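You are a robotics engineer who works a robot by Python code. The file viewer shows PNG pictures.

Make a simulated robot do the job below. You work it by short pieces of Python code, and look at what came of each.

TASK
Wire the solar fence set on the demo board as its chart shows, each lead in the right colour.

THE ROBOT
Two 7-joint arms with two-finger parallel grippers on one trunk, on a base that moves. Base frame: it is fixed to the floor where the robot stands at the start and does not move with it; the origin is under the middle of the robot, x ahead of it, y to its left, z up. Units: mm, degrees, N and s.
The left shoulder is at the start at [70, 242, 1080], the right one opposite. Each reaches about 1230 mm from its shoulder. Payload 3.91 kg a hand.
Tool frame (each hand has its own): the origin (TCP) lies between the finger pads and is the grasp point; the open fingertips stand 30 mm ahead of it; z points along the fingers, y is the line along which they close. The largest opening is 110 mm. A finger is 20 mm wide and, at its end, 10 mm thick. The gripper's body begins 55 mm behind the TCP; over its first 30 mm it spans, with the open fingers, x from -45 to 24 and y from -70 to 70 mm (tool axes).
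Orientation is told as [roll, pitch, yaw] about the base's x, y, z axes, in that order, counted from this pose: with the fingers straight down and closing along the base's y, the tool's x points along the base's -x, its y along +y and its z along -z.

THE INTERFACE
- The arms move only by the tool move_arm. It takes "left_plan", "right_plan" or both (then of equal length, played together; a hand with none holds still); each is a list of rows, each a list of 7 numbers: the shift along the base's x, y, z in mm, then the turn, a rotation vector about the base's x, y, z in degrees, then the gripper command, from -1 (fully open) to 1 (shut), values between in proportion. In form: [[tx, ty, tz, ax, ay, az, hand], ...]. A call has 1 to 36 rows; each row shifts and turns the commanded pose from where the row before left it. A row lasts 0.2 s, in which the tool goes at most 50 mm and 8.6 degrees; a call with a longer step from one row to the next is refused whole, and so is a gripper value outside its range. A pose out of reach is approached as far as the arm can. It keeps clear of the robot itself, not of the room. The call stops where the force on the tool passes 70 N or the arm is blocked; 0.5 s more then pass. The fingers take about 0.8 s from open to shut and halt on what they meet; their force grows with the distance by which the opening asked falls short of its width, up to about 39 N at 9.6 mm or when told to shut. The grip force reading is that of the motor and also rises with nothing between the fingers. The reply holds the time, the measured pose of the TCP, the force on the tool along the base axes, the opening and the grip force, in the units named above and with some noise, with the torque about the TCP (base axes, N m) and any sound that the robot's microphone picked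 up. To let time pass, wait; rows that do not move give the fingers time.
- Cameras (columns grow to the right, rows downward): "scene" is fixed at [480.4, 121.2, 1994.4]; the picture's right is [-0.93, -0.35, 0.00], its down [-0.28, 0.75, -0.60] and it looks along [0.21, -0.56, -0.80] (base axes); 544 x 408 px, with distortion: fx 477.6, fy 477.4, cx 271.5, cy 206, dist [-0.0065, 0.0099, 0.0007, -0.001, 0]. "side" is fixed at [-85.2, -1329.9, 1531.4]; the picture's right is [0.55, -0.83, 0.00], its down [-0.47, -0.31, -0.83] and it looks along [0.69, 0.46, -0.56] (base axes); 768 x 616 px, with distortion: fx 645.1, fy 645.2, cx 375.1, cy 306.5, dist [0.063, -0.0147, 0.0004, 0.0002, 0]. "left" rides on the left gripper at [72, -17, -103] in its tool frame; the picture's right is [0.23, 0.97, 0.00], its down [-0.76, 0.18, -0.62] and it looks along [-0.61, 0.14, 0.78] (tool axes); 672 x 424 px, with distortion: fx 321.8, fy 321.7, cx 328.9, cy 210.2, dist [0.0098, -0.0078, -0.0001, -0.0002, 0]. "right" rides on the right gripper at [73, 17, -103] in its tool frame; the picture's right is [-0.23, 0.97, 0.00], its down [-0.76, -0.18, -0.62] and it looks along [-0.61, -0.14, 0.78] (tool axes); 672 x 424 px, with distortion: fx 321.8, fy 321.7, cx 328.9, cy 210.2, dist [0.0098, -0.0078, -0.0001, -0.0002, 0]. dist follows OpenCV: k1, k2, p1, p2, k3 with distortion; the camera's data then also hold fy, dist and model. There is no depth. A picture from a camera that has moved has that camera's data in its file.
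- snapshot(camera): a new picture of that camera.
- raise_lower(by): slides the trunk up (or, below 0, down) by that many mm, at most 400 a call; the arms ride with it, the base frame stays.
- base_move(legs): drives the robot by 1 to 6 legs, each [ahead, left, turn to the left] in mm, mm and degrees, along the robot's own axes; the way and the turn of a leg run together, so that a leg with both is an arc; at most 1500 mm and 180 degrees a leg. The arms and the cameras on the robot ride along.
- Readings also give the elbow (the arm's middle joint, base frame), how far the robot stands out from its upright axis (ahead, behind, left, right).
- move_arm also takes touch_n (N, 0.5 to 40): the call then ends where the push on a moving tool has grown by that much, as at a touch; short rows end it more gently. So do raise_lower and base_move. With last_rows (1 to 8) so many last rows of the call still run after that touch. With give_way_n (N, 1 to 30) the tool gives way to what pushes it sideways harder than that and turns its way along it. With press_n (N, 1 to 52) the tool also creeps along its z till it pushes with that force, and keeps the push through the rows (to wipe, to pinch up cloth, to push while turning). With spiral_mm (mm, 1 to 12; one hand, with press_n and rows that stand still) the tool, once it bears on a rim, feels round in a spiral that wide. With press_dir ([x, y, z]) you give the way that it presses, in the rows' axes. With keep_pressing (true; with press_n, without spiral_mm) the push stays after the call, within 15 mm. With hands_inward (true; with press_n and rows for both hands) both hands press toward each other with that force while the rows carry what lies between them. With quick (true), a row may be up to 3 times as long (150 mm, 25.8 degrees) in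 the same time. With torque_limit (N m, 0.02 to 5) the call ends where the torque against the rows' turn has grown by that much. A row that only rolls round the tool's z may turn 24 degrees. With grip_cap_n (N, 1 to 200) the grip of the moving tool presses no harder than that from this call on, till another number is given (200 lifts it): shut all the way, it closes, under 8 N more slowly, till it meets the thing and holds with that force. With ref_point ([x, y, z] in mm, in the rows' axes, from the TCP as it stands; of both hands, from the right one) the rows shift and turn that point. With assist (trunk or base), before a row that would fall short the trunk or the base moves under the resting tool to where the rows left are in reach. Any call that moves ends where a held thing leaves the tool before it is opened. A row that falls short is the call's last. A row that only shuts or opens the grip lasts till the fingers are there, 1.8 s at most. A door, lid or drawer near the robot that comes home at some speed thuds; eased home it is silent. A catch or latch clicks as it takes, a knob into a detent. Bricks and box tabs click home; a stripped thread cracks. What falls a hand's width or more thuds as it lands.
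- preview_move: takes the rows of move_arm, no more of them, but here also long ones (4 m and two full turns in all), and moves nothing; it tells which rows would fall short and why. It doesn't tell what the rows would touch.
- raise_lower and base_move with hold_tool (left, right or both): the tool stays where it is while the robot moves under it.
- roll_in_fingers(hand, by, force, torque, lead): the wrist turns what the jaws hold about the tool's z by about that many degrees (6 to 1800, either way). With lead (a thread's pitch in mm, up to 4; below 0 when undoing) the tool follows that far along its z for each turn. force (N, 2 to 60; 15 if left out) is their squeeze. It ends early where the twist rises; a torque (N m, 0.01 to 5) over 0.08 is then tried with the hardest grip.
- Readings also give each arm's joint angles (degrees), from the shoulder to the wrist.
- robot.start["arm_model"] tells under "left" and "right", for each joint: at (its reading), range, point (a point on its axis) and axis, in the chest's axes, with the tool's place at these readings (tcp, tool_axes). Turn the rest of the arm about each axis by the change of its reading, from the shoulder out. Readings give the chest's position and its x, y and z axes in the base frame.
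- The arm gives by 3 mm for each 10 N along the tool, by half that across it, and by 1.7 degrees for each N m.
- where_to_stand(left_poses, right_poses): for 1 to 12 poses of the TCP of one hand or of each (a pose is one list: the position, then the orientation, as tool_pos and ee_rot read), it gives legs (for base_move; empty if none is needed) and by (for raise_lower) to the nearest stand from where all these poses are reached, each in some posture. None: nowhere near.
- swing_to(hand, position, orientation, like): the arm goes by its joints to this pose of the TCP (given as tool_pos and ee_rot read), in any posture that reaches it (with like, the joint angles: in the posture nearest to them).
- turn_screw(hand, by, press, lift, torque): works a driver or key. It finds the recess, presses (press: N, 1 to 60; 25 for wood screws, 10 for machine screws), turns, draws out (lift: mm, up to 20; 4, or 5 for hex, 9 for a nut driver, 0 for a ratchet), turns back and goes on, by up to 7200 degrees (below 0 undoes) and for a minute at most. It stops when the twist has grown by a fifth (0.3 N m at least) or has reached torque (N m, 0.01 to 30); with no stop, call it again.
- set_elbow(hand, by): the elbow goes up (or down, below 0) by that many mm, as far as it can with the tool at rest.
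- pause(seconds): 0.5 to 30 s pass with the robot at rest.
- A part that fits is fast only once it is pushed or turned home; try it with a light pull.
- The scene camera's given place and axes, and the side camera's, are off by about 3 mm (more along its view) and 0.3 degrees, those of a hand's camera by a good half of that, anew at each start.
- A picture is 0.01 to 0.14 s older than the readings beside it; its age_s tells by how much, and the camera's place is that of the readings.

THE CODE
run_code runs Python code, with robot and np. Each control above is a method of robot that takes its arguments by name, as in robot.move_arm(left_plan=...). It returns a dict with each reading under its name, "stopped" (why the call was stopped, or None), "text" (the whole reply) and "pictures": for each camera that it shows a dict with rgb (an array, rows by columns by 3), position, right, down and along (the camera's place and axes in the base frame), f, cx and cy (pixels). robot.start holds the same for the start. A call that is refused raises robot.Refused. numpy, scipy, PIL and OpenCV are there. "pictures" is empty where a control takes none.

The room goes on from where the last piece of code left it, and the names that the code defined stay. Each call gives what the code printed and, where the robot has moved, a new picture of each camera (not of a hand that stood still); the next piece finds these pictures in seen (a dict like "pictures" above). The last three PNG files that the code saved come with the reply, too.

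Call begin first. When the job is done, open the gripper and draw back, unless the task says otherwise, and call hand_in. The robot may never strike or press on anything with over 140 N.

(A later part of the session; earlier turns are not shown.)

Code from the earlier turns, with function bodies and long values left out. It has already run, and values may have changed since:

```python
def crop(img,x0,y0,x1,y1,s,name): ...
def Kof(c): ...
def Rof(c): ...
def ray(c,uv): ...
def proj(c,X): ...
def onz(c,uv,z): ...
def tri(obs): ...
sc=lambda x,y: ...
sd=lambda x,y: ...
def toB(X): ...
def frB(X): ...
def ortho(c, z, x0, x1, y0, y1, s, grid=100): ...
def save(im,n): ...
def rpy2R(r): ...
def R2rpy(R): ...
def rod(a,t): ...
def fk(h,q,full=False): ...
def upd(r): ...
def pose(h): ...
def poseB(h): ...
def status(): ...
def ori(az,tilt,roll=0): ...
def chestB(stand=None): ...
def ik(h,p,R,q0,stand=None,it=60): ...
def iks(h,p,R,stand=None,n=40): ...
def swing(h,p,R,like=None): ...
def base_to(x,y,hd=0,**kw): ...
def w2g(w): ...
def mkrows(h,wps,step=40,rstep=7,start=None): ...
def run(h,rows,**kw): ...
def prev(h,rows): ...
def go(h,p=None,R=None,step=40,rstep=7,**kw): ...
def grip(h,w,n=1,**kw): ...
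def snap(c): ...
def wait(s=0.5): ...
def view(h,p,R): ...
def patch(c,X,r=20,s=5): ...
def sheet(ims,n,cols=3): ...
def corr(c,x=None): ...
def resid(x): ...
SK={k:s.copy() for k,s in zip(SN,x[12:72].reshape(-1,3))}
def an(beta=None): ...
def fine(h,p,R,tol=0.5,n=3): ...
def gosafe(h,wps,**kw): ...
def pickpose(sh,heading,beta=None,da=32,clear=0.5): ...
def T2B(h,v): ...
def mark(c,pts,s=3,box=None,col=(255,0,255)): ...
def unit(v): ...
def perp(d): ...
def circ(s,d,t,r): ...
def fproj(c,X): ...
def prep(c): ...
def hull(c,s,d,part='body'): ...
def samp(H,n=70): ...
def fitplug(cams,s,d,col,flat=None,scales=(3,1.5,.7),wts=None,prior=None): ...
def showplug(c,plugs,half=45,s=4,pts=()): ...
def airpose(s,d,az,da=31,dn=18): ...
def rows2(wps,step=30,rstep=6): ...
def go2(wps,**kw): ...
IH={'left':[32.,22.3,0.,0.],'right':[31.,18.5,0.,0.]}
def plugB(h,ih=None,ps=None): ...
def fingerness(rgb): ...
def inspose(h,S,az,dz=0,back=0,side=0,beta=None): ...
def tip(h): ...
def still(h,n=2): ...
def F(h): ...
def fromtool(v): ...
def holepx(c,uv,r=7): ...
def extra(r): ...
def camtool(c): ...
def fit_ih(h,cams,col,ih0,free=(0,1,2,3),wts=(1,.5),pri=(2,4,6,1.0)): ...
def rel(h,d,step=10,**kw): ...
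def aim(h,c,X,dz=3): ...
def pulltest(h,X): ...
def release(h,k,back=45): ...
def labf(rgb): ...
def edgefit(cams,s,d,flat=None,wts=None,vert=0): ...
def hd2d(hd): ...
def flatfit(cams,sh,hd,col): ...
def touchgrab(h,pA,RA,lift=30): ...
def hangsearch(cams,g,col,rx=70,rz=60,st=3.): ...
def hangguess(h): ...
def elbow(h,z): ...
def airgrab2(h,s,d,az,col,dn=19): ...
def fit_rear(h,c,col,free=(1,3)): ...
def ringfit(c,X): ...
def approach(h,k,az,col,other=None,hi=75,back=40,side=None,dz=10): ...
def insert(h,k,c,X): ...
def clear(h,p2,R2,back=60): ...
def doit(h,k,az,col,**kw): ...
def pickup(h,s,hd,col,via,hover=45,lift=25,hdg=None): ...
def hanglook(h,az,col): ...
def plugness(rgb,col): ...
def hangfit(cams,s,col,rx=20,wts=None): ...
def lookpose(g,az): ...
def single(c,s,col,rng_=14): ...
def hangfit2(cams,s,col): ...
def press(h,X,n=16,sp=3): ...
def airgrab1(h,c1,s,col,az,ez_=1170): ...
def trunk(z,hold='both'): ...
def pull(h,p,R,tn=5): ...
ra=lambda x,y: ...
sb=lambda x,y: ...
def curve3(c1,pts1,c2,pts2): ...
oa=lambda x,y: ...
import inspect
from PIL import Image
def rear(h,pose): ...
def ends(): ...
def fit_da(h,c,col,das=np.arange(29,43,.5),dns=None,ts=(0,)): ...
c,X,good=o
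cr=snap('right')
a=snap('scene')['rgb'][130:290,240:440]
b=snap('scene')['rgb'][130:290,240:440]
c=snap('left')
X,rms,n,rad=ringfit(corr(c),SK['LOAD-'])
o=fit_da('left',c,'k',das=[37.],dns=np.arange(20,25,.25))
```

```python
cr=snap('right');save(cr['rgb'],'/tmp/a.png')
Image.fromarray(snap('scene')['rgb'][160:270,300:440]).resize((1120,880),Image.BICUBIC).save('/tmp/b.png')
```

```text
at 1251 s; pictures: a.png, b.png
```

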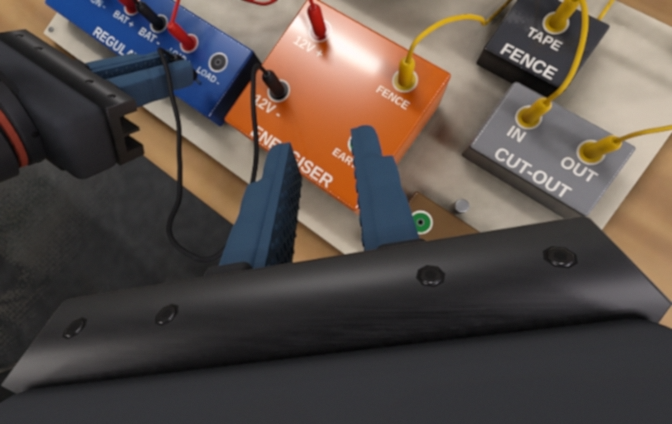

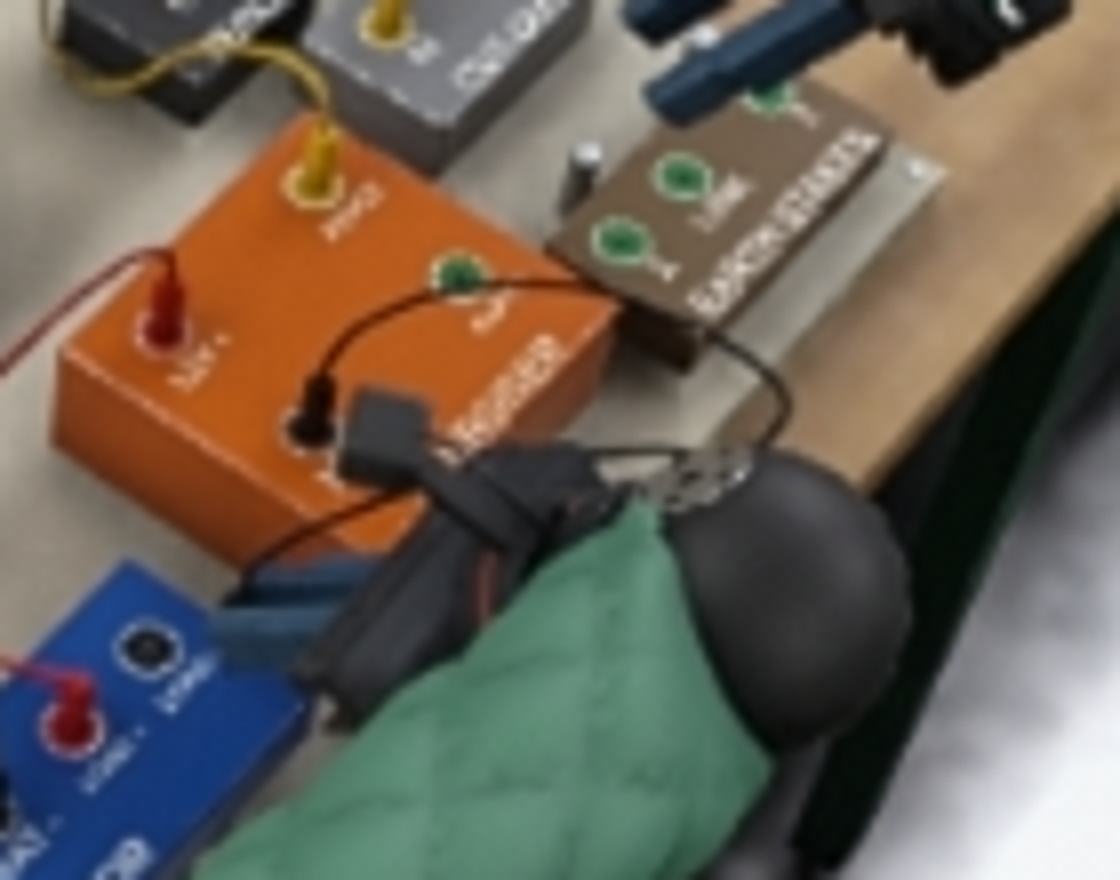

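```python
ok=gosafe('left',[inspose('left',SK['LOAD-'],12,10,36,-8)],step=10,rstep=2.5);wait(1.)
c=snap('left');X,rms,n,rad=ringfit(corr(c),SK['LOAD-']);print(X-SK['LOAD-'],rms,n,rad);status()
if ok and rms<.25 and n>=22:
    ok,im=insert('left','LOAD-',c,X);sheet(im,'/tmp/a.png',3);status()
```

```text
[1.2 0.7 0. ] 0.053022910033220044 48 9.054949693124433
left B [ 726.8 -363.5  957.9] z [0.69, 0.15, -0.71] x [0.69, 0.14, 0.71] F [-0.2, -1.1, 0.0] w 10.5 35.8 q [78.6, 28.4, -97.6, 125.6, -148.7, 100.7, 107.6] elbB [ 618.2  107.4 1145.6]
right B [ 729.1 -557.4 1073. ] z [0.5, 0.5, -0.71] x [0.5, 0.5, 0.71] F [0.3, -0.7, -0.2] w 25.4 0.1 q [85.1, 67.7, -89.5, 133.0, -114.5, 46.9, 29.2] elbB [  384.  -1089.9  1230. ]
base [  71.4 -368.1] 0.10697743944699667 chestB [  82.5 -367.2 1249.6] t 1253.3 stopped None
STOP left stopped in row 5 (left hand): it sank and bears again, or is held from two sides; the commanded pose is now the measured one
["left joints allow a turn about the tool's z of: [320.0, -80.0]", 'the left tool went since the first touch: [-1.8, 0.1, -7.4]', 'heard: snap']
tip [  0.4   1.1 -13.9] [ -0.7   0.7 -13.6] F [-1.1  0.6  1.8] w 10.5
pull held True rise 0.1 F [-2.2  0.2 -2.8] after 0.0 []
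LOAD- IN
left B [ 723.3 -354.2  961.7] z [0.72, 0.16, -0.68] x [0.66, 0.14, 0.74] F [0.3, -0.3, 0.1] w 25.5 0.1 q [83.7, 28.2, -103.9, 126.5, -148.8, 99.1, 112.4] elbB [ 627.7  110.7 1192.1]
right B [ 727.8 -558.9 1072. ] z [0.5, 0.5, -0.71] x [0.5, 0.5, 0.71] F [0.6, 0.2, 0.1] w 25.4 0.1 q [84.7, 67.7, -89.7, 133.0, -115.3, 46.5, 29.3] elbB [  387.1 -1089.1  1233.6]
base [  71.4 -368.1] 0.10697743944699667 chestB [  82.3 -367.4 1254.9] t 1267.3 stopped None
at 1267 s; pictures: scene, left, side, a.png
```

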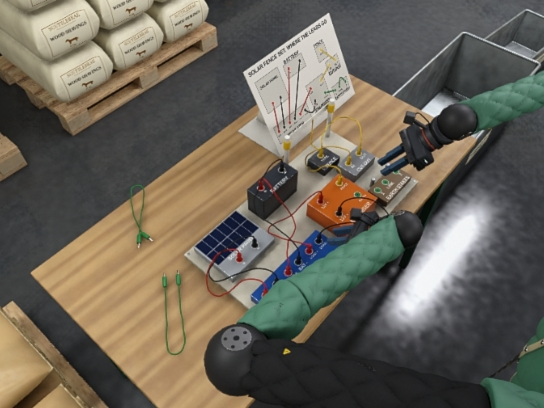

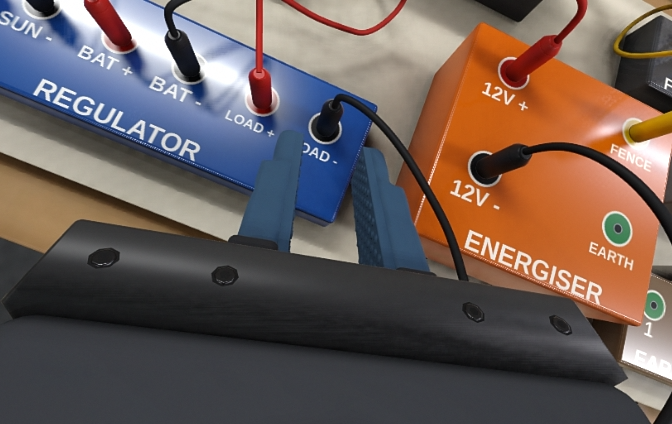

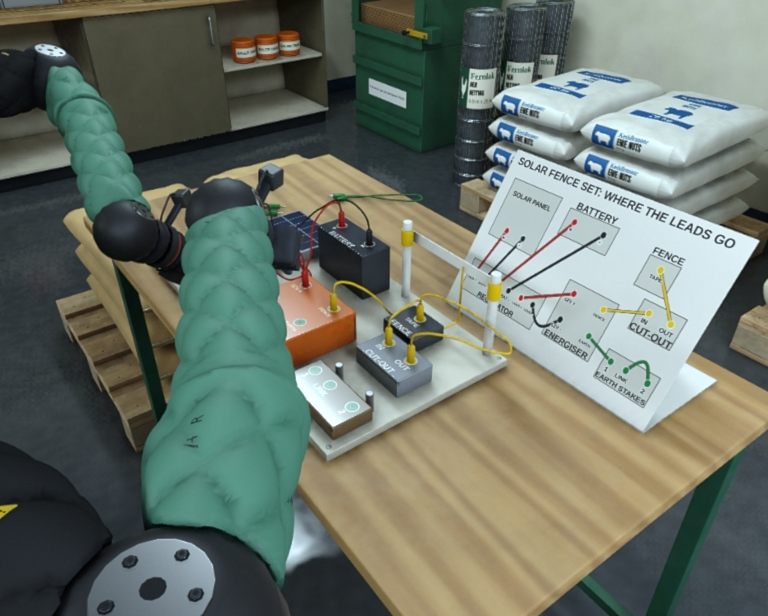

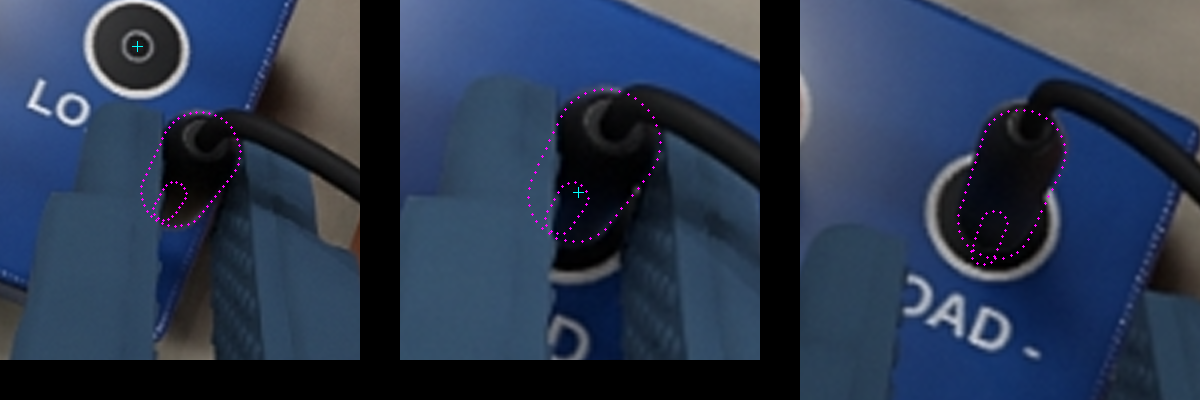

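```python
p,R=poseB('left')
gosafe('left',[(p+[-22,18,28],None),(p+[-30,70,90],ori(0,42)),([740,-200,1140],ori(-10,30))],step=12,rstep=3);wait(.8);status()
save(snap('right')['rgb'],'/tmp/a.png')
```

```text
left B [ 740.9 -201.7 1138.8] z [0.5, -0.09, -0.86] x [0.85, -0.15, 0.51] F [-0.7, -0.5, 0.0] w 25.5 0.1 q [102.0, 53.2, -96.3, 130.7, -111.4, 76.2, 70.5] elbB [ 481.7  294.2 1322. ]
right B [ 727.8 -558.4 1072. ] z [0.5, 0.5, -0.71] x [0.5, 0.5, 0.71] F [-0.3, 0.0, -0.1] w 25.4 0.1 q [85.0, 67.8, -89.8, 132.9, -114.7, 46.5, 29.0] elbB [  383.7 -1090.   1231.7]
base [  71.4 -368.1] 0.20697743944699454 chestB [  80.4 -364.9 1251.2] t 1272.9 stopped None
at 1273 s; pictures: scene, left, side, a.png
```

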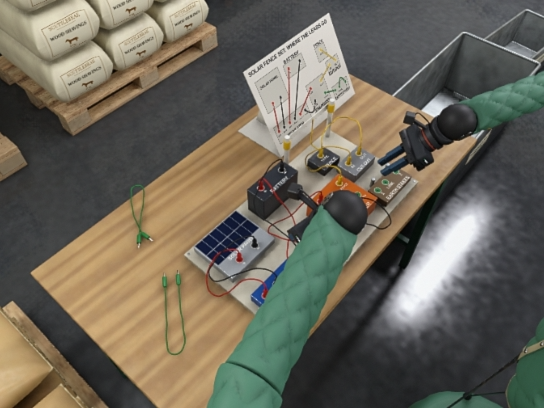

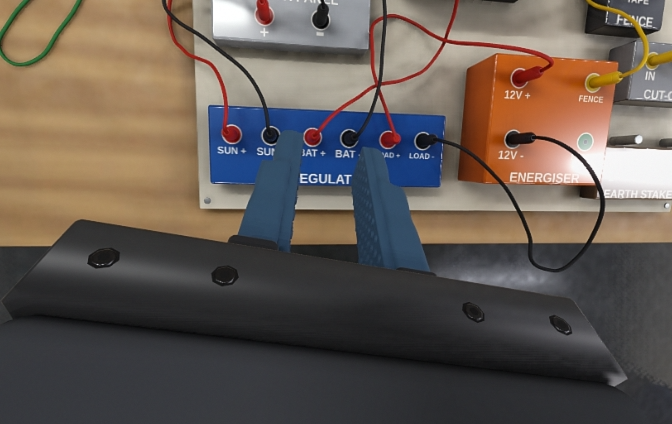

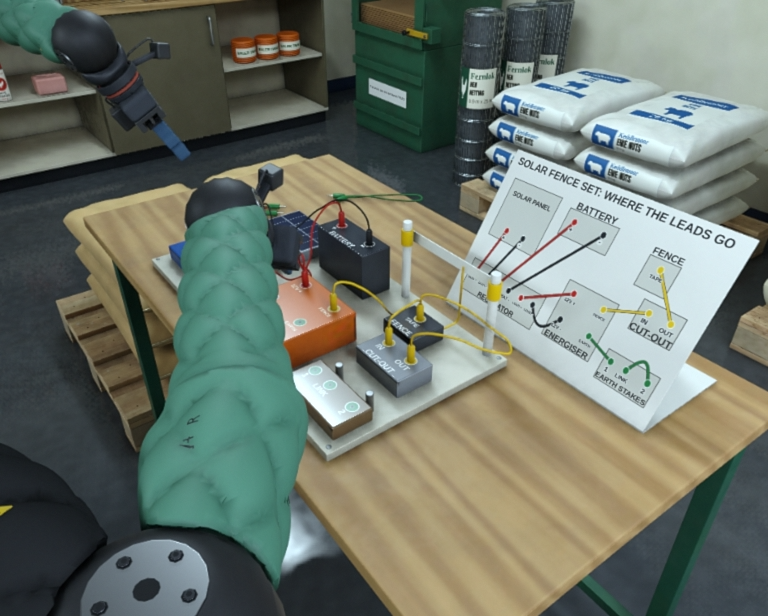

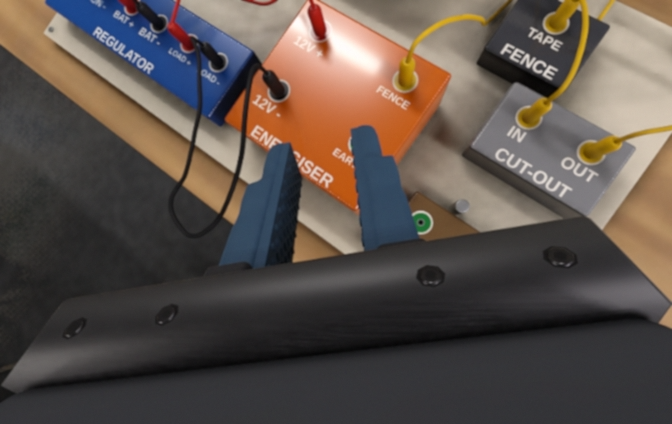

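```python
cl=snap('left');cr=snap('right')
PL=np.array([(533,140),(555,143),(575,155),(595,180),(603,205),(597,232),(580,256),(555,271),(535,262),(529,240),(520,210),(498,180),(470,153)],float)
PR=np.array([(262,68),(254,66),(249,80),(246,110),(243,145),(237,180),(225,210),(208,231),(192,236),(176,226),(171,203),(186,170),(196,130),(199,90),(197,50)],float)
from scipy.interpolate import interp1d
t=np.linspace(0,len(PR)-1,300);PRf=interp1d(np.arange(len(PR)),PR,axis=0)(t)
j0=0
for i,u in enumerate(PL):
    res=[(tri([(cl,u),(cr,v)])) for v in PRf];e=np.array([r[1][0] for r in res])
    mins=[j for j in range(1,299) if e[j]<=e[j-1] and e[j]<=e[j+1] and e[j]<4]
    print(i,[(round(t[j],1),np.round(toB(res[j][0]))) for j in mins])
```

```text
0 [(np.float64(1.3), array([ 780., -424.,  964.]))]
1 [(np.float64(1.2), array([ 776., -435.,  980.]))]
2 [(np.float64(2.0), array([ 765., -446.,  992.]))]
3 [(np.float64(3.2), array([ 743., -463.,  999.])), (np.float64(13.3), array([ 744., -438., 1023.]))]
4 [(np.float64(4.3), array([ 720., -476.,  997.])), (np.float64(12.3), array([ 723., -451., 1021.]))]
5 [(np.float64(5.5), array([ 692., -483.,  990.])), (np.float64(11.2), array([ 697., -458., 1013.]))]
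6 [(np.float64(6.7), array([ 665., -479.,  979.])), (np.float64(10.2), array([ 672., -456., 1002.]))]
7 [(np.float64(8.4), array([ 647., -460.,  972.])), (np.float64(9.1), array([ 649., -454.,  978.]))]
8 [(np.float64(7.2), array([ 647., -460.,  944.])), (np.float64(10.0), array([ 657., -437.,  971.]))]
9 [(np.float64(6.0), array([ 670., -458.,  933.])), (np.float64(10.8), array([ 679., -429.,  968.]))]
10 [(np.float64(4.7), array([ 705., -445.,  930.])), (np.float64(11.8), array([ 710., -417.,  967.]))]
11 [(np.float64(3.6), array([ 737., -422.,  919.])), (np.float64(12.9), array([ 740., -393.,  961.]))]
12 [(np.float64(2.6), array([ 768., -394.,  904.])), (np.float64(13.9), array([ 766., -365.,  954.]))]
at 1273 s; pictures: none, as the robot has not moved
```

```python
go2([{'left':([740,-170,1170],ori(-5,20)),'right':([720,-540,1170],ori(25,30))}],step=25,rstep=5)
trunk(1330);base_to(230,-100);status()
gosafe('left',[([1000,40,1080],ori(0,42))],step=25);wait(.8);c=snap('left');cG=c
im=ortho(corr(c),856,900,1340,-200,160,2.5,50);save(im,'/tmp/a.png')
```

```text
left B [ 895.    99.2 1172.7] z [0.34, -0.03, -0.94] x [0.94, -0.09, 0.34] F [-0.5, -0.1, 0.5] w 25.5 0.0 q [100.0, 54.4, -98.1, 127.7, -104.4, 79.0, 69.4] elbB [ 631.   570.6 1382.5]
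right B [ 877.7 -272.  1170.7] z [0.45, 0.21, -0.87] x [0.78, 0.37, 0.5] F [0.1, 0.6, 0.1] w 25.4 0.1 q [90.8, 59.7, -89.4, 133.5, -112.9, 71.4, 53.0] elbB [ 613.  -779.3 1333.2]
base [229.5 -95.2] 0.806977439446996 chestB [ 238.9  -98.4 1327.2] t 1279.1 stopped None
at 1282 s; pictures: scene, right, left, side, a.png
```

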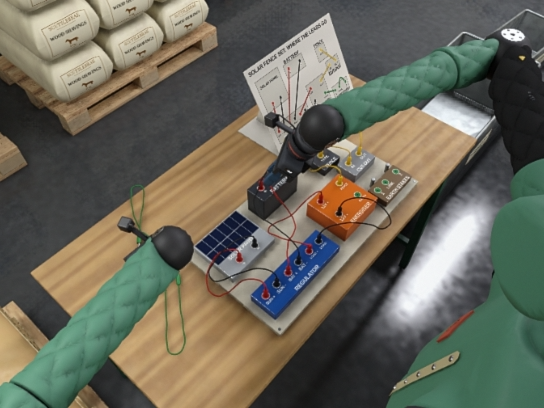

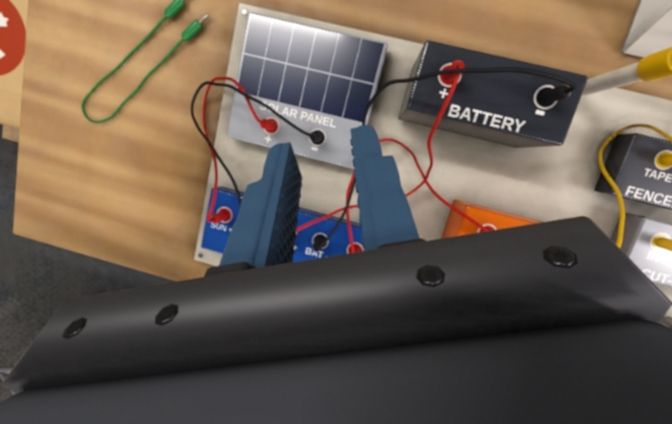

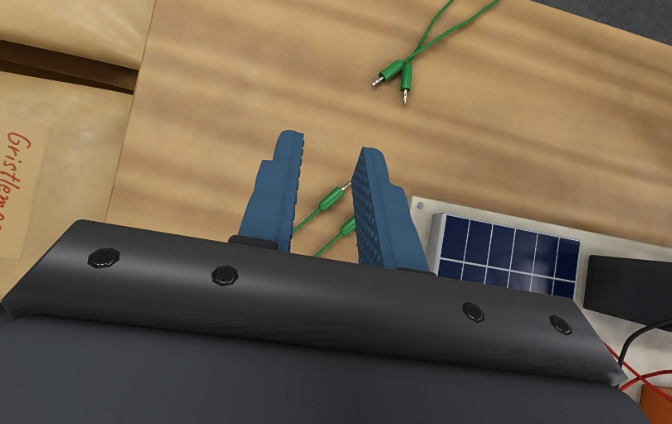

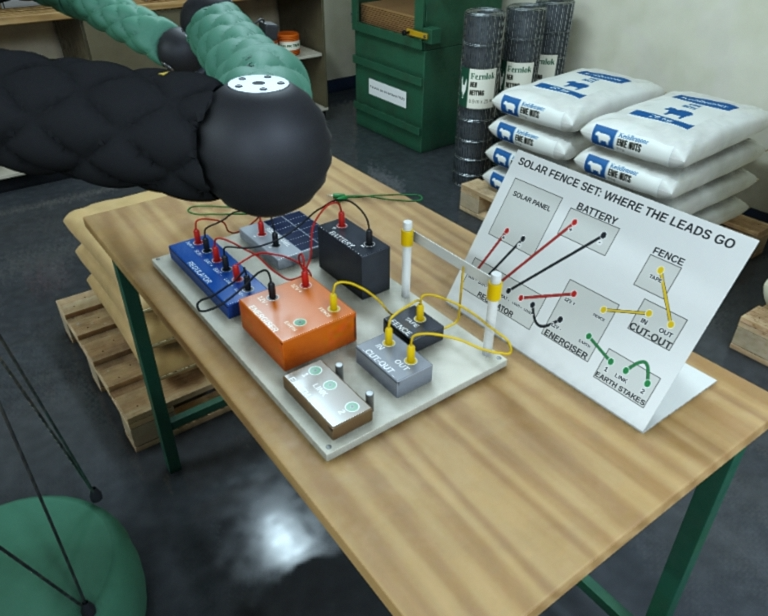

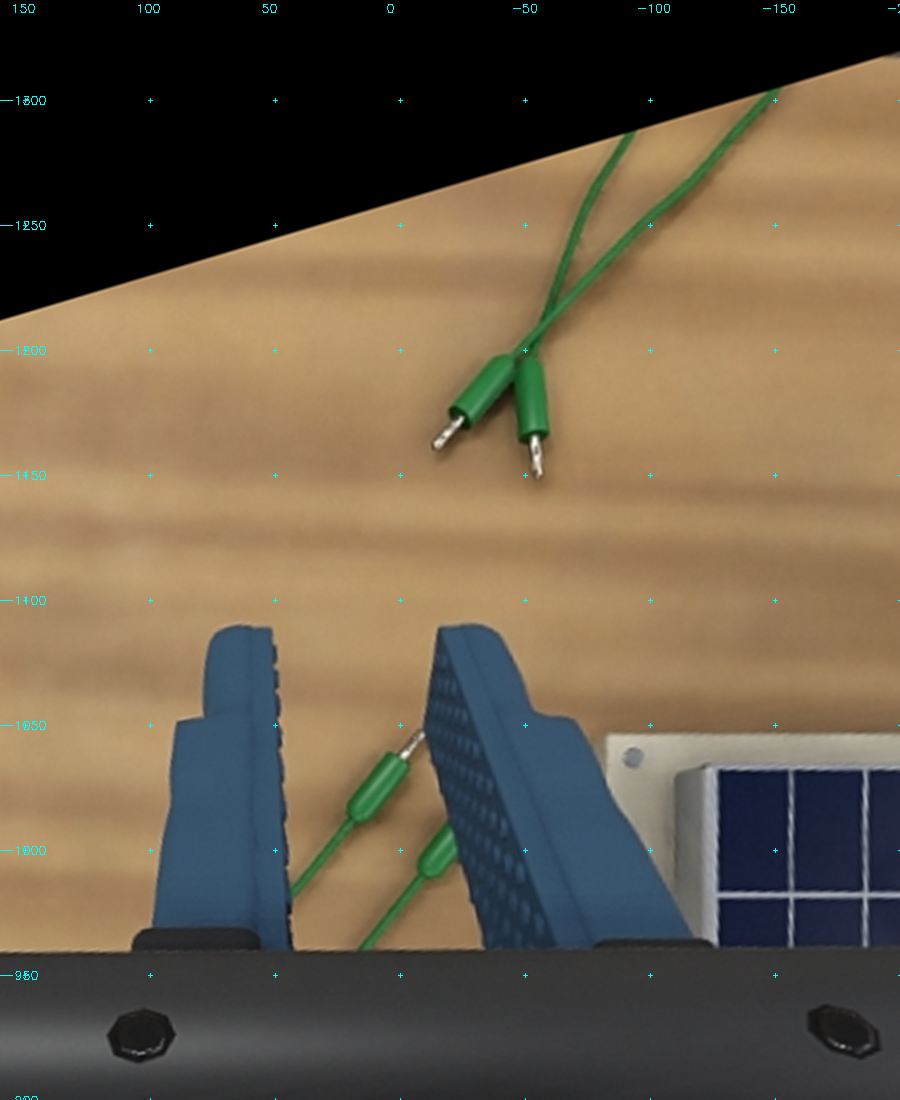

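```python
gosafe('left',[([960,20,1020],ori(0,25))],step=25);wait(.8);c=snap('left')
s,hd,q=flatfit([c],[1036,1],-38,'g');print(s,hd,q,flatfit([cG],[1036,1],-38,'g'))
sheet([showplug(c,[(s,hd2d(hd))])],'/tmp/a.png',1)
pA,RA=pickpose(s,hd,da=33.5);print(pA)
via=[([990,40,1050],ori(-100,0)),([1000,30,1030],ori(-200,-5)),(pA+[0,0,110],ori(hd+180,-25))]
rows=mkrows('left',via+[(pA,RA)]);print(len(rows));print(prev('left',rows));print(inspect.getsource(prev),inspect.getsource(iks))
```

```text
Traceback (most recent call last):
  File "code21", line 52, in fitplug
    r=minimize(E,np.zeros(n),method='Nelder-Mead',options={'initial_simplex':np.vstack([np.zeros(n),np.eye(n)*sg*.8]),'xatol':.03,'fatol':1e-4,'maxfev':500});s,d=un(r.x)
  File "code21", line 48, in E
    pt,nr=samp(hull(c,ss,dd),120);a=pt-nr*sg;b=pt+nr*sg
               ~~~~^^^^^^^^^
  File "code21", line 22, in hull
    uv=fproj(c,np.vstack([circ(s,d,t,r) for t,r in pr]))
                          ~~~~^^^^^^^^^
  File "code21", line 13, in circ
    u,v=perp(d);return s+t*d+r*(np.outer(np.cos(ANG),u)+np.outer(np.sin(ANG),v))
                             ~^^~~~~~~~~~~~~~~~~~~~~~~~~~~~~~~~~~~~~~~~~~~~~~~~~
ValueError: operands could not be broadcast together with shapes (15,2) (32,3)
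at 1284 s; pictures: scene, left, side
```

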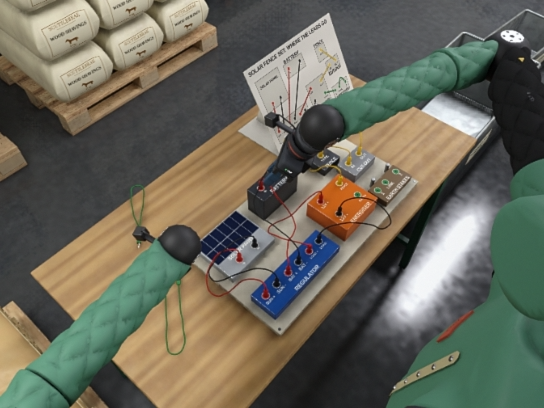

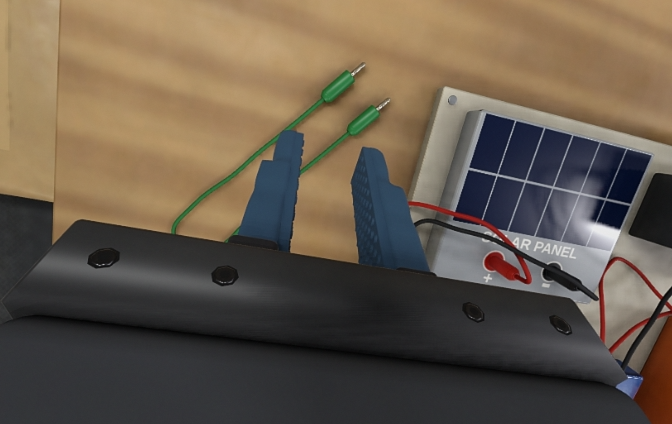

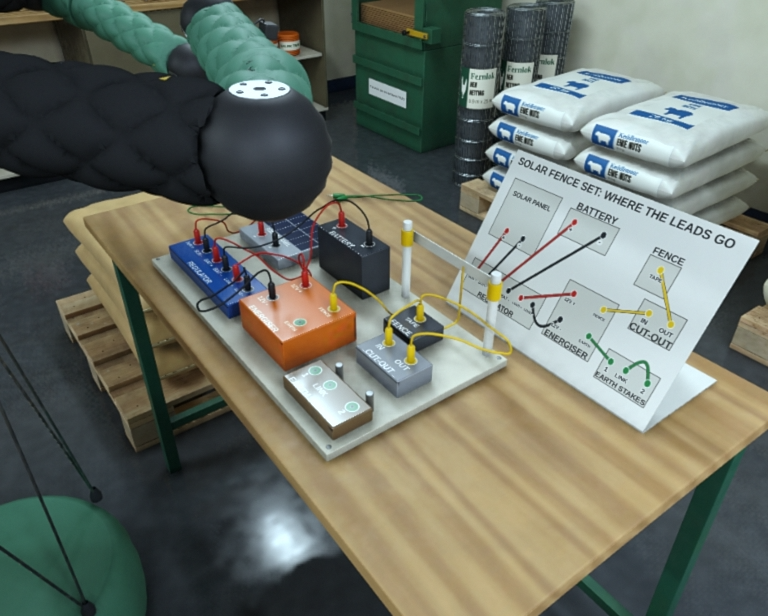

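```python
import linecache,re
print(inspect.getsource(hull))
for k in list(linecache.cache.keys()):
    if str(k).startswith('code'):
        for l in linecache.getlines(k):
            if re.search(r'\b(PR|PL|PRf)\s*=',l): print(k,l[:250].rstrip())
import types
for nm,f in list(globals().items()):
    if isinstance(f,types.FunctionType) and f.__code__.co_filename.startswith('code'):
        def names(co):
            o=set(co.co_names)
            for x in co.co_consts:
                if isinstance(x,types.CodeType): o|=names(x)
            return o
        u=names(f.__code__)&{'PR','PL','t','e','res','o','a','b','A','B_','X','rear','ends','Lp','Rp','u','i','j0','mins','p','R','px','ims','rows','via','ih','d','s','c','cl','cr','cs','cd'}
        if u: print(nm,u)
```

```text
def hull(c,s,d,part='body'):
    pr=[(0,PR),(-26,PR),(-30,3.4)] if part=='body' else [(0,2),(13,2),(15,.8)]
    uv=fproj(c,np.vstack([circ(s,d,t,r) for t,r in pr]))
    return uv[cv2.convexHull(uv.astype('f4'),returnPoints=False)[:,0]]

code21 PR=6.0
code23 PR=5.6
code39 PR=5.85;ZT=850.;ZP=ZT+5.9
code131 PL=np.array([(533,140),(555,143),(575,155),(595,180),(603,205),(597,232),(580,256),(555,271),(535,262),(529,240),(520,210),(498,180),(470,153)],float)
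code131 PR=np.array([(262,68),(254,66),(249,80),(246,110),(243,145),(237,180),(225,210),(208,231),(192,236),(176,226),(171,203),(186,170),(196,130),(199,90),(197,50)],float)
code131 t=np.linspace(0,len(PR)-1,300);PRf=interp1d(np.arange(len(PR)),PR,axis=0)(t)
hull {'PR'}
at 1284 s; pictures: none, as the robot has not moved
```

```python
PR=5.85
c=snap('left')
s,hd,q=flatfit([c],[1036,1],-38,'g');print(s,hd,q,flatfit([cG],[1036,1],-38,'g'))
sheet([showplug(c,[(s,hd2d(hd))])],'/tmp/a.png',1)
pA,RA=pickpose(s,hd,da=33.5);print(pA)
via=[([990,40,1050],ori(-100,0)),([1000,30,1030],ori(-200,-5)),(pA+[0,0,110],ori(hd+180,-25))]
rows=mkrows('left',via+[(pA,RA)]);print(len(rows));print(prev('left',rows));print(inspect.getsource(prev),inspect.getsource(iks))
```

```text
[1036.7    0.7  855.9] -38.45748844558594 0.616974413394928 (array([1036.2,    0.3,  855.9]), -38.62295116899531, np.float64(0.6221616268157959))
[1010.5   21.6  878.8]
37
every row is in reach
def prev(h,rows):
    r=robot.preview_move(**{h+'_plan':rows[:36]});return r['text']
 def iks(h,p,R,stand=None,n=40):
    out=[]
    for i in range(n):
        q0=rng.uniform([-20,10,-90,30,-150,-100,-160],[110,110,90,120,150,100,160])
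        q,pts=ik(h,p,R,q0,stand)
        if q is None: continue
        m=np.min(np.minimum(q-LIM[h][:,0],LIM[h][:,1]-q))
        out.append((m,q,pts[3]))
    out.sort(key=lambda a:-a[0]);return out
at 1284 s; pictures: scene, side, a.png
```

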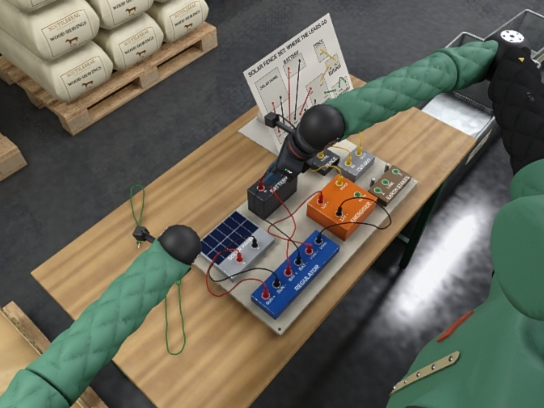

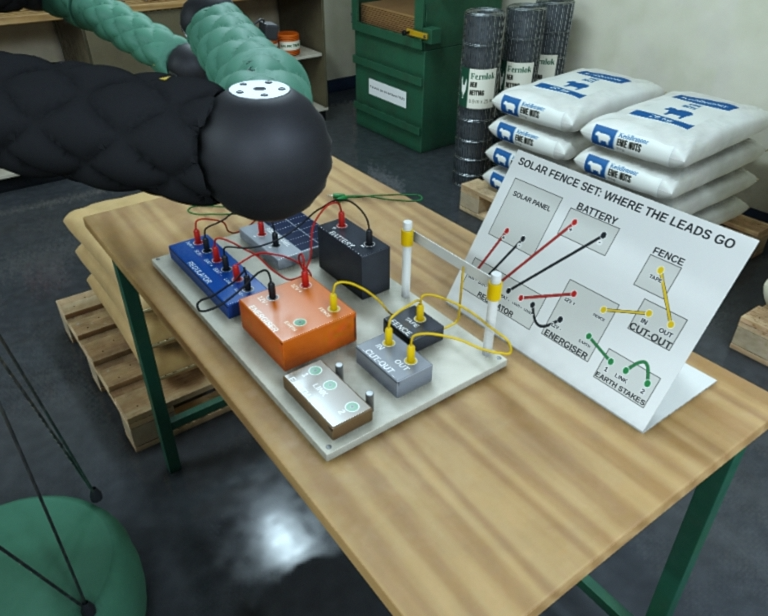

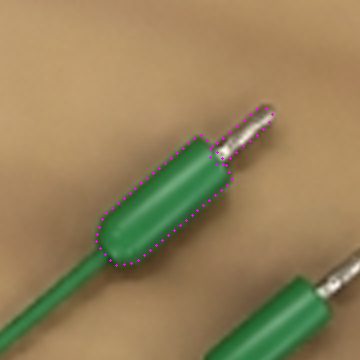

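```python
def pickup(h,s,hd,col,via,hover=45,lift=25,hdg=None):
    hdg=hd if hdg is None else hdg
    mk=lambda s,hd,hg:pickpose(s-17*hd2d(hd)+17*hd2d(hg),hg,da=33.5)
    pA,RA=mk(s,hd,hdg);grip(h,27)
    if not gosafe(h,list(via)+[(pA+[0,0,hover],RA)],step=30): return None
    wait(.6);c=snap(h);s2,hd2,q=flatfit([c],s,hd,col);print('refit',s2-s,round(hd2-hd,1),round(q,2))
    if np.linalg.norm(s2-s)<5 and q>.4: pA,RA=mk((s+s2)/2,hd,hdg)
    cc=touchgrab(h,pA,RA,lift);IH[h]=fit_rear(h,cc[2],col);print(IH[h])
    return [showplug(c,[(s2,hd2d(hd2))])]+[showplug(k,[plugB(h,None,camtool(k))]) for k in (cc[0],cc[2])]
gosafe('left',via,step=25);wait();status()
print(prev('left',mkrows('left',[(pA,RA)])))
```

```text
left B [1013.4   21.3  987.6] z [0.33, -0.26, -0.91] x [-0.71, 0.56, -0.42] F [0.0, -0.4, -0.3] w 25.5 0.0 q [88.7, 42.3, -108.0, 107.9, -112.2, 51.0, -144.8] elbB [ 714.2  490.4 1324.9]
right B [ 879.5 -271.2 1168.3] z [0.45, 0.22, -0.87] x [0.78, 0.37, 0.5] F [0.4, 0.1, -0.5] w 25.4 0.0 q [86.7, 59.7, -87.0, 133.5, -115.0, 72.0, 52.7] elbB [ 614.4 -782.  1328.2]
base [229.2 -95.6] 0.806977439446996 chestB [ 241.7  -97.5 1342.7] t 1292.2 stopped None
every row is in reach
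at 1292 s; pictures: scene, left, side
```

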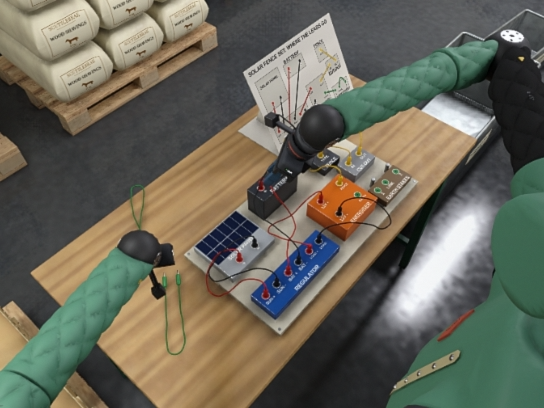

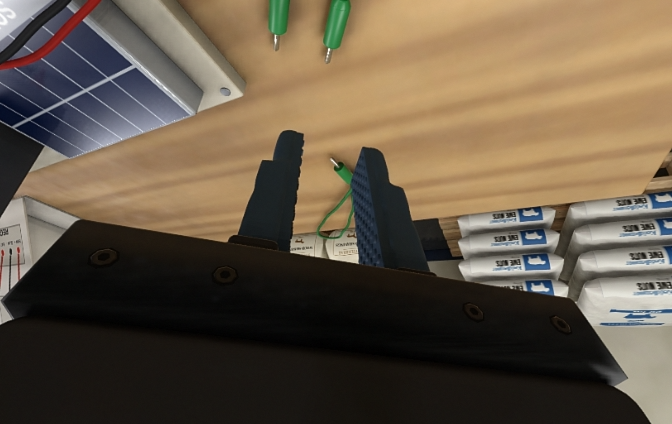

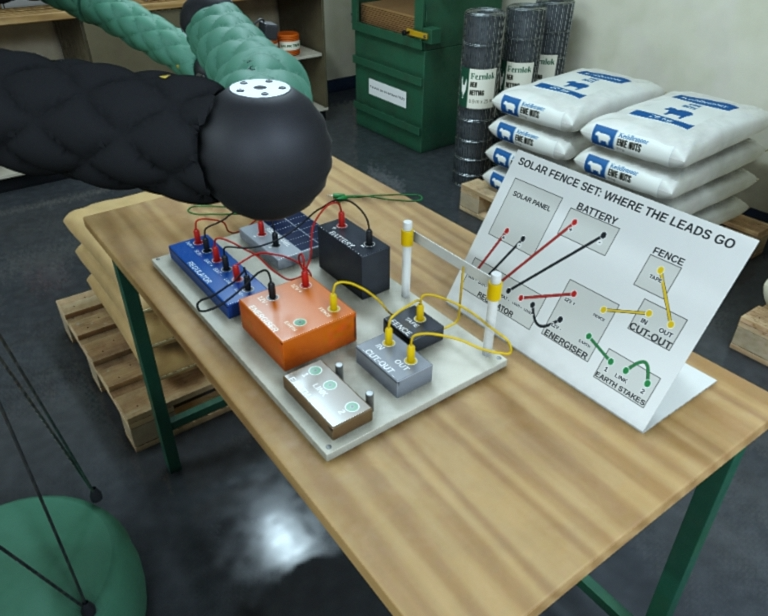

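```python
im=pickup('left',s,hd,'g',[]);sheet(im,'/tmp/a.png',3);status()
```

```text
refit [-1.8 -0.2  0. ] 0.2 0.56
touch True [ 0.4  1.8 -0.1] [-0.6  0.4  0.4]
w 10.4 38.6 [-0.2  0.3 -0.7]
w 10.4 [ 0.8 -0.1 -0.6]
[33.  22.5  0.  -0.6]
left B [1010.3   22.8  902.9] z [0.55, -0.44, -0.71] x [-0.56, 0.44, -0.7] F [0.7, -0.4, -0.6] w 10.4 38.9 q [73.4, 46.8, -101.7, 108.7, -143.9, 34.9, -130.6] elbB [ 667.9  520.3 1214.4]
right B [ 879.9 -270.2 1169.3] z [0.45, 0.22, -0.87] x [0.78, 0.37, 0.5] F [0.8, -0.7, -0.3] w 25.4 0.1 q [87.6, 59.6, -86.7, 133.4, -113.9, 72.4, 52.5] elbB [ 612.  -780.6 1325.1]
base [229.2 -95.6] 0.806977439446996 chestB [ 240.   -96.7 1333.6] t 1305.2 stopped None
at 1305 s; pictures: scene, left, side, a.png
```

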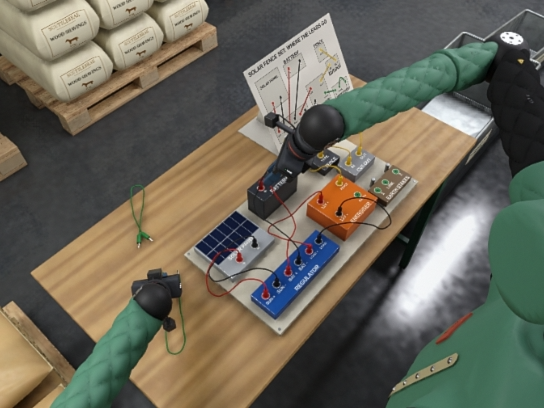

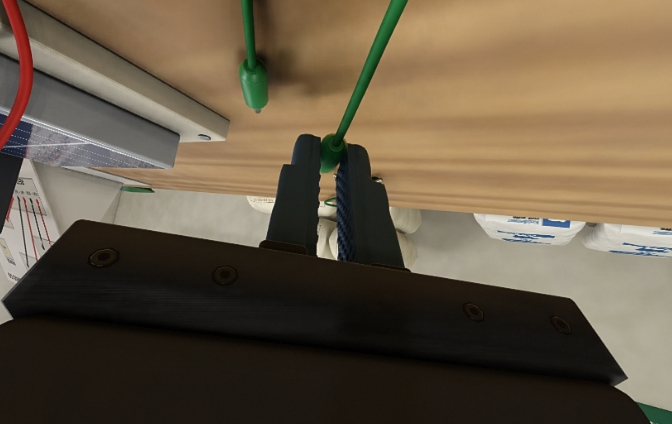

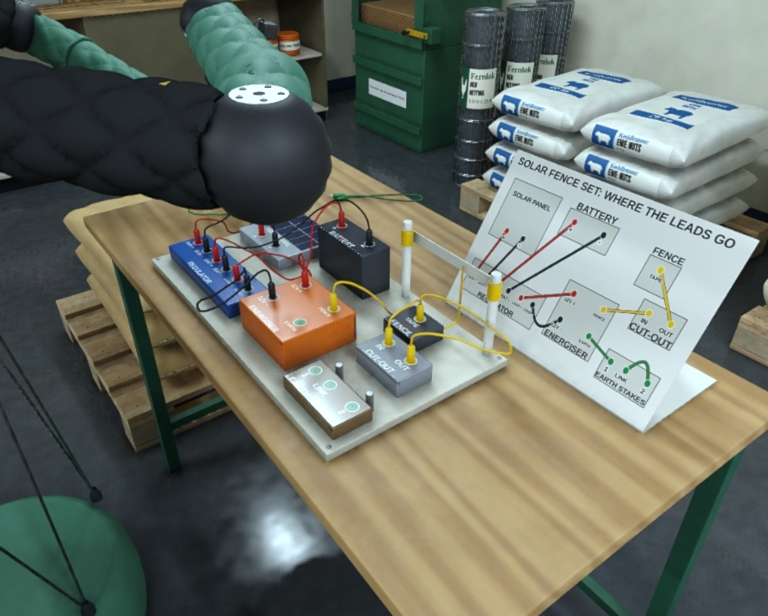

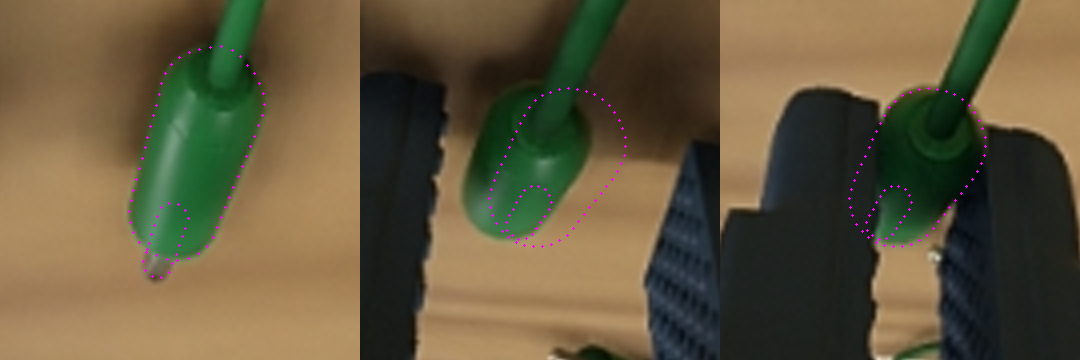

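```python
ok=gosafe('left',[([1000,40,1020],ori(-218,-25)),([990,60,1200],ori(-205,-5)),([960,90,1415],ori(-190,0))],step=18,rstep=4);status()
if ok:
    ok=gosafe('left',[([945,120,1420],ori(-110,0)),([925,160,1425],ori(-40,5))],step=12,rstep=4.5);status()
if ok:
    base_to(100,-200);gosafe('left',[([790,60,1425],ori(-40,5))],step=12);status()
```

```text
left B [ 960.1   90.  1415.4] z [-0.0, 0.01, -1.0] x [-0.98, 0.18, 0.0] F [-0.4, 0.1, -0.3] w 10.4 39.0 q [118.8, 43.1, -97.5, 102.5, -67.3, 97.5, -131.3] elbB [ 663.8  493.2 1533.6]
right B [ 879.8 -270.5 1169.3] z [0.45, 0.22, -0.87] x [0.78, 0.37, 0.5] F [-0.3, -0.6, 0.2] w 25.4 0.0 q [87.7, 59.6, -86.7, 133.5, -113.8, 72.4, 52.5] elbB [ 612.  -780.6 1325.1]
base [229.2 -95.6] 0.806977439446996 chestB [ 240.1  -97.  1333.3] t 1312.5 stopped None
left B [ 922.5  162.7 1424.1] z [0.06, -0.05, -1.0] x [0.76, -0.64, 0.08] F [0.1, 0.6, -0.3] w 10.5 39.2 q [135.5, 50.1, -116.0, 108.7, -61.9, 86.9, 11.5] elbB [ 562.1  541.9 1586. ]
right B [ 880.2 -269.7 1169.2] z [0.45, 0.22, -0.87] x [0.78, 0.37, 0.5] F [0.4, 0.6, 0.3] w 25.4 0.0 q [87.7, 59.6, -86.7, 133.3, -113.8, 72.4, 52.4] elbB [ 611.4 -782.8 1322.9]
base [229.2 -95.6] 0.806977439446996 chestB [ 240.9  -95.7 1333.4] t 1320.5 stopped None
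left B [ 792.5   60.9 1422.7] z [0.07, -0.05, -1.0] x [0.77, -0.64, 0.09] F [0.0, 0.0, 0.3] w 10.5 39.7 q [135.4, 50.6, -115.9, 109.1, -62.1, 86.6, 12.0] elbB [ 430.6  439.4 1584.9]
right B [ 750.1 -375.1 1169. ] z [0.45, 0.21, -0.87] x [0.78, 0.37, 0.5] F [0.6, -0.1, 0.7] w 25.4 0.0 q [87.7, 59.6, -86.7, 133.3, -113.8, 72.4, 52.4] elbB [ 483.1 -886.1 1324.1]
base [ 100.  -199.6] 0.6069774394469967 chestB [ 109.9 -201.9 1332. ] t 1324.6 stopped None
at 1325 s; pictures: scene, right, left, side
```

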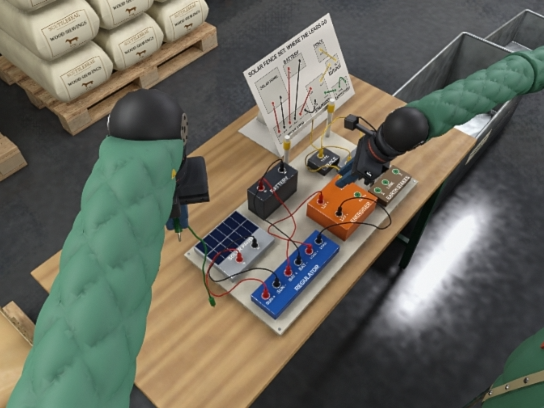

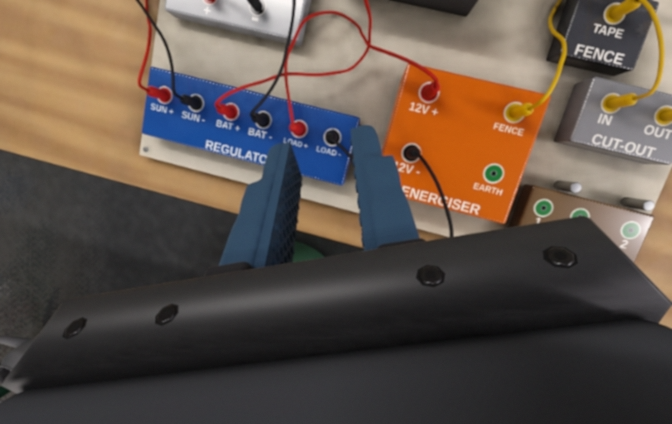

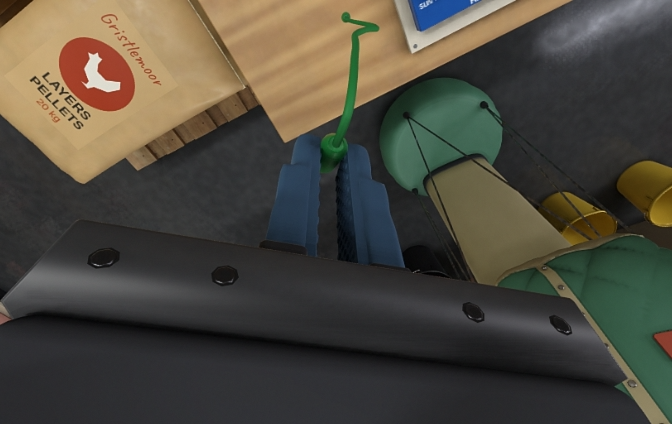

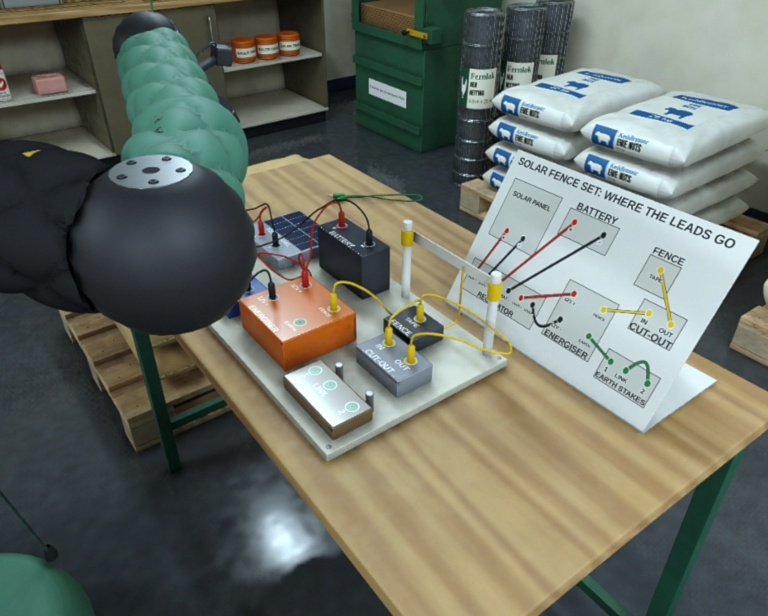

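```python
elbow('left',1470)
c1,s,q=hanglook('right',45,'g')
if q>.45:
    s,d,c3,im=airgrab1('right',c1,s,'g',45);sheet(im,'/tmp/a.png',4)
status()
```

```text
guess [ 833.1   24.4 1017.6] found [ 832.1   26.4 1017.6] 0.9988349625799391 elb [ 651.5 -664.1 1190.5]
   right miss 0.2 depth 5.0 (np.float32(0.94), np.float64(0.3))
   right miss 0.2 depth 2.3 (np.float32(0.95), np.float64(0.2))
   scene miss 1.2 depth -0.2 (np.float32(0.46), 0)
   ('side', 'skip', np.float32(-0.0))
hang [ 834.    28.9 1012.7]
left B [ 793.    61.1 1422.2] z [0.07, -0.06, -1.0] x [0.77, -0.64, 0.09] F [-0.6, -0.4, -0.4] w 10.5 38.9 q [113.3, 53.3, -87.1, 109.3, -71.3, 100.4, 18.2] elbB [ 483.3  457.8 1473.6]
right B [ 786.5  -16.2 1048.7] z [0.5, 0.5, -0.71] x [0.5, 0.5, 0.71] F [-0.8, 0.2, -0.2] w 45.6 0.0 q [76.3, 23.1, -92.2, 115.1, -142.4, 60.7, 58.9] elbB [ 672.8 -616.1 1209.1]
base [ 100.  -199.6] 0.6069774394469967 chestB [ 112.5 -198.3 1333.1] t 1339.3 stopped None
at 1339 s; pictures: scene, right, side, a.png
```

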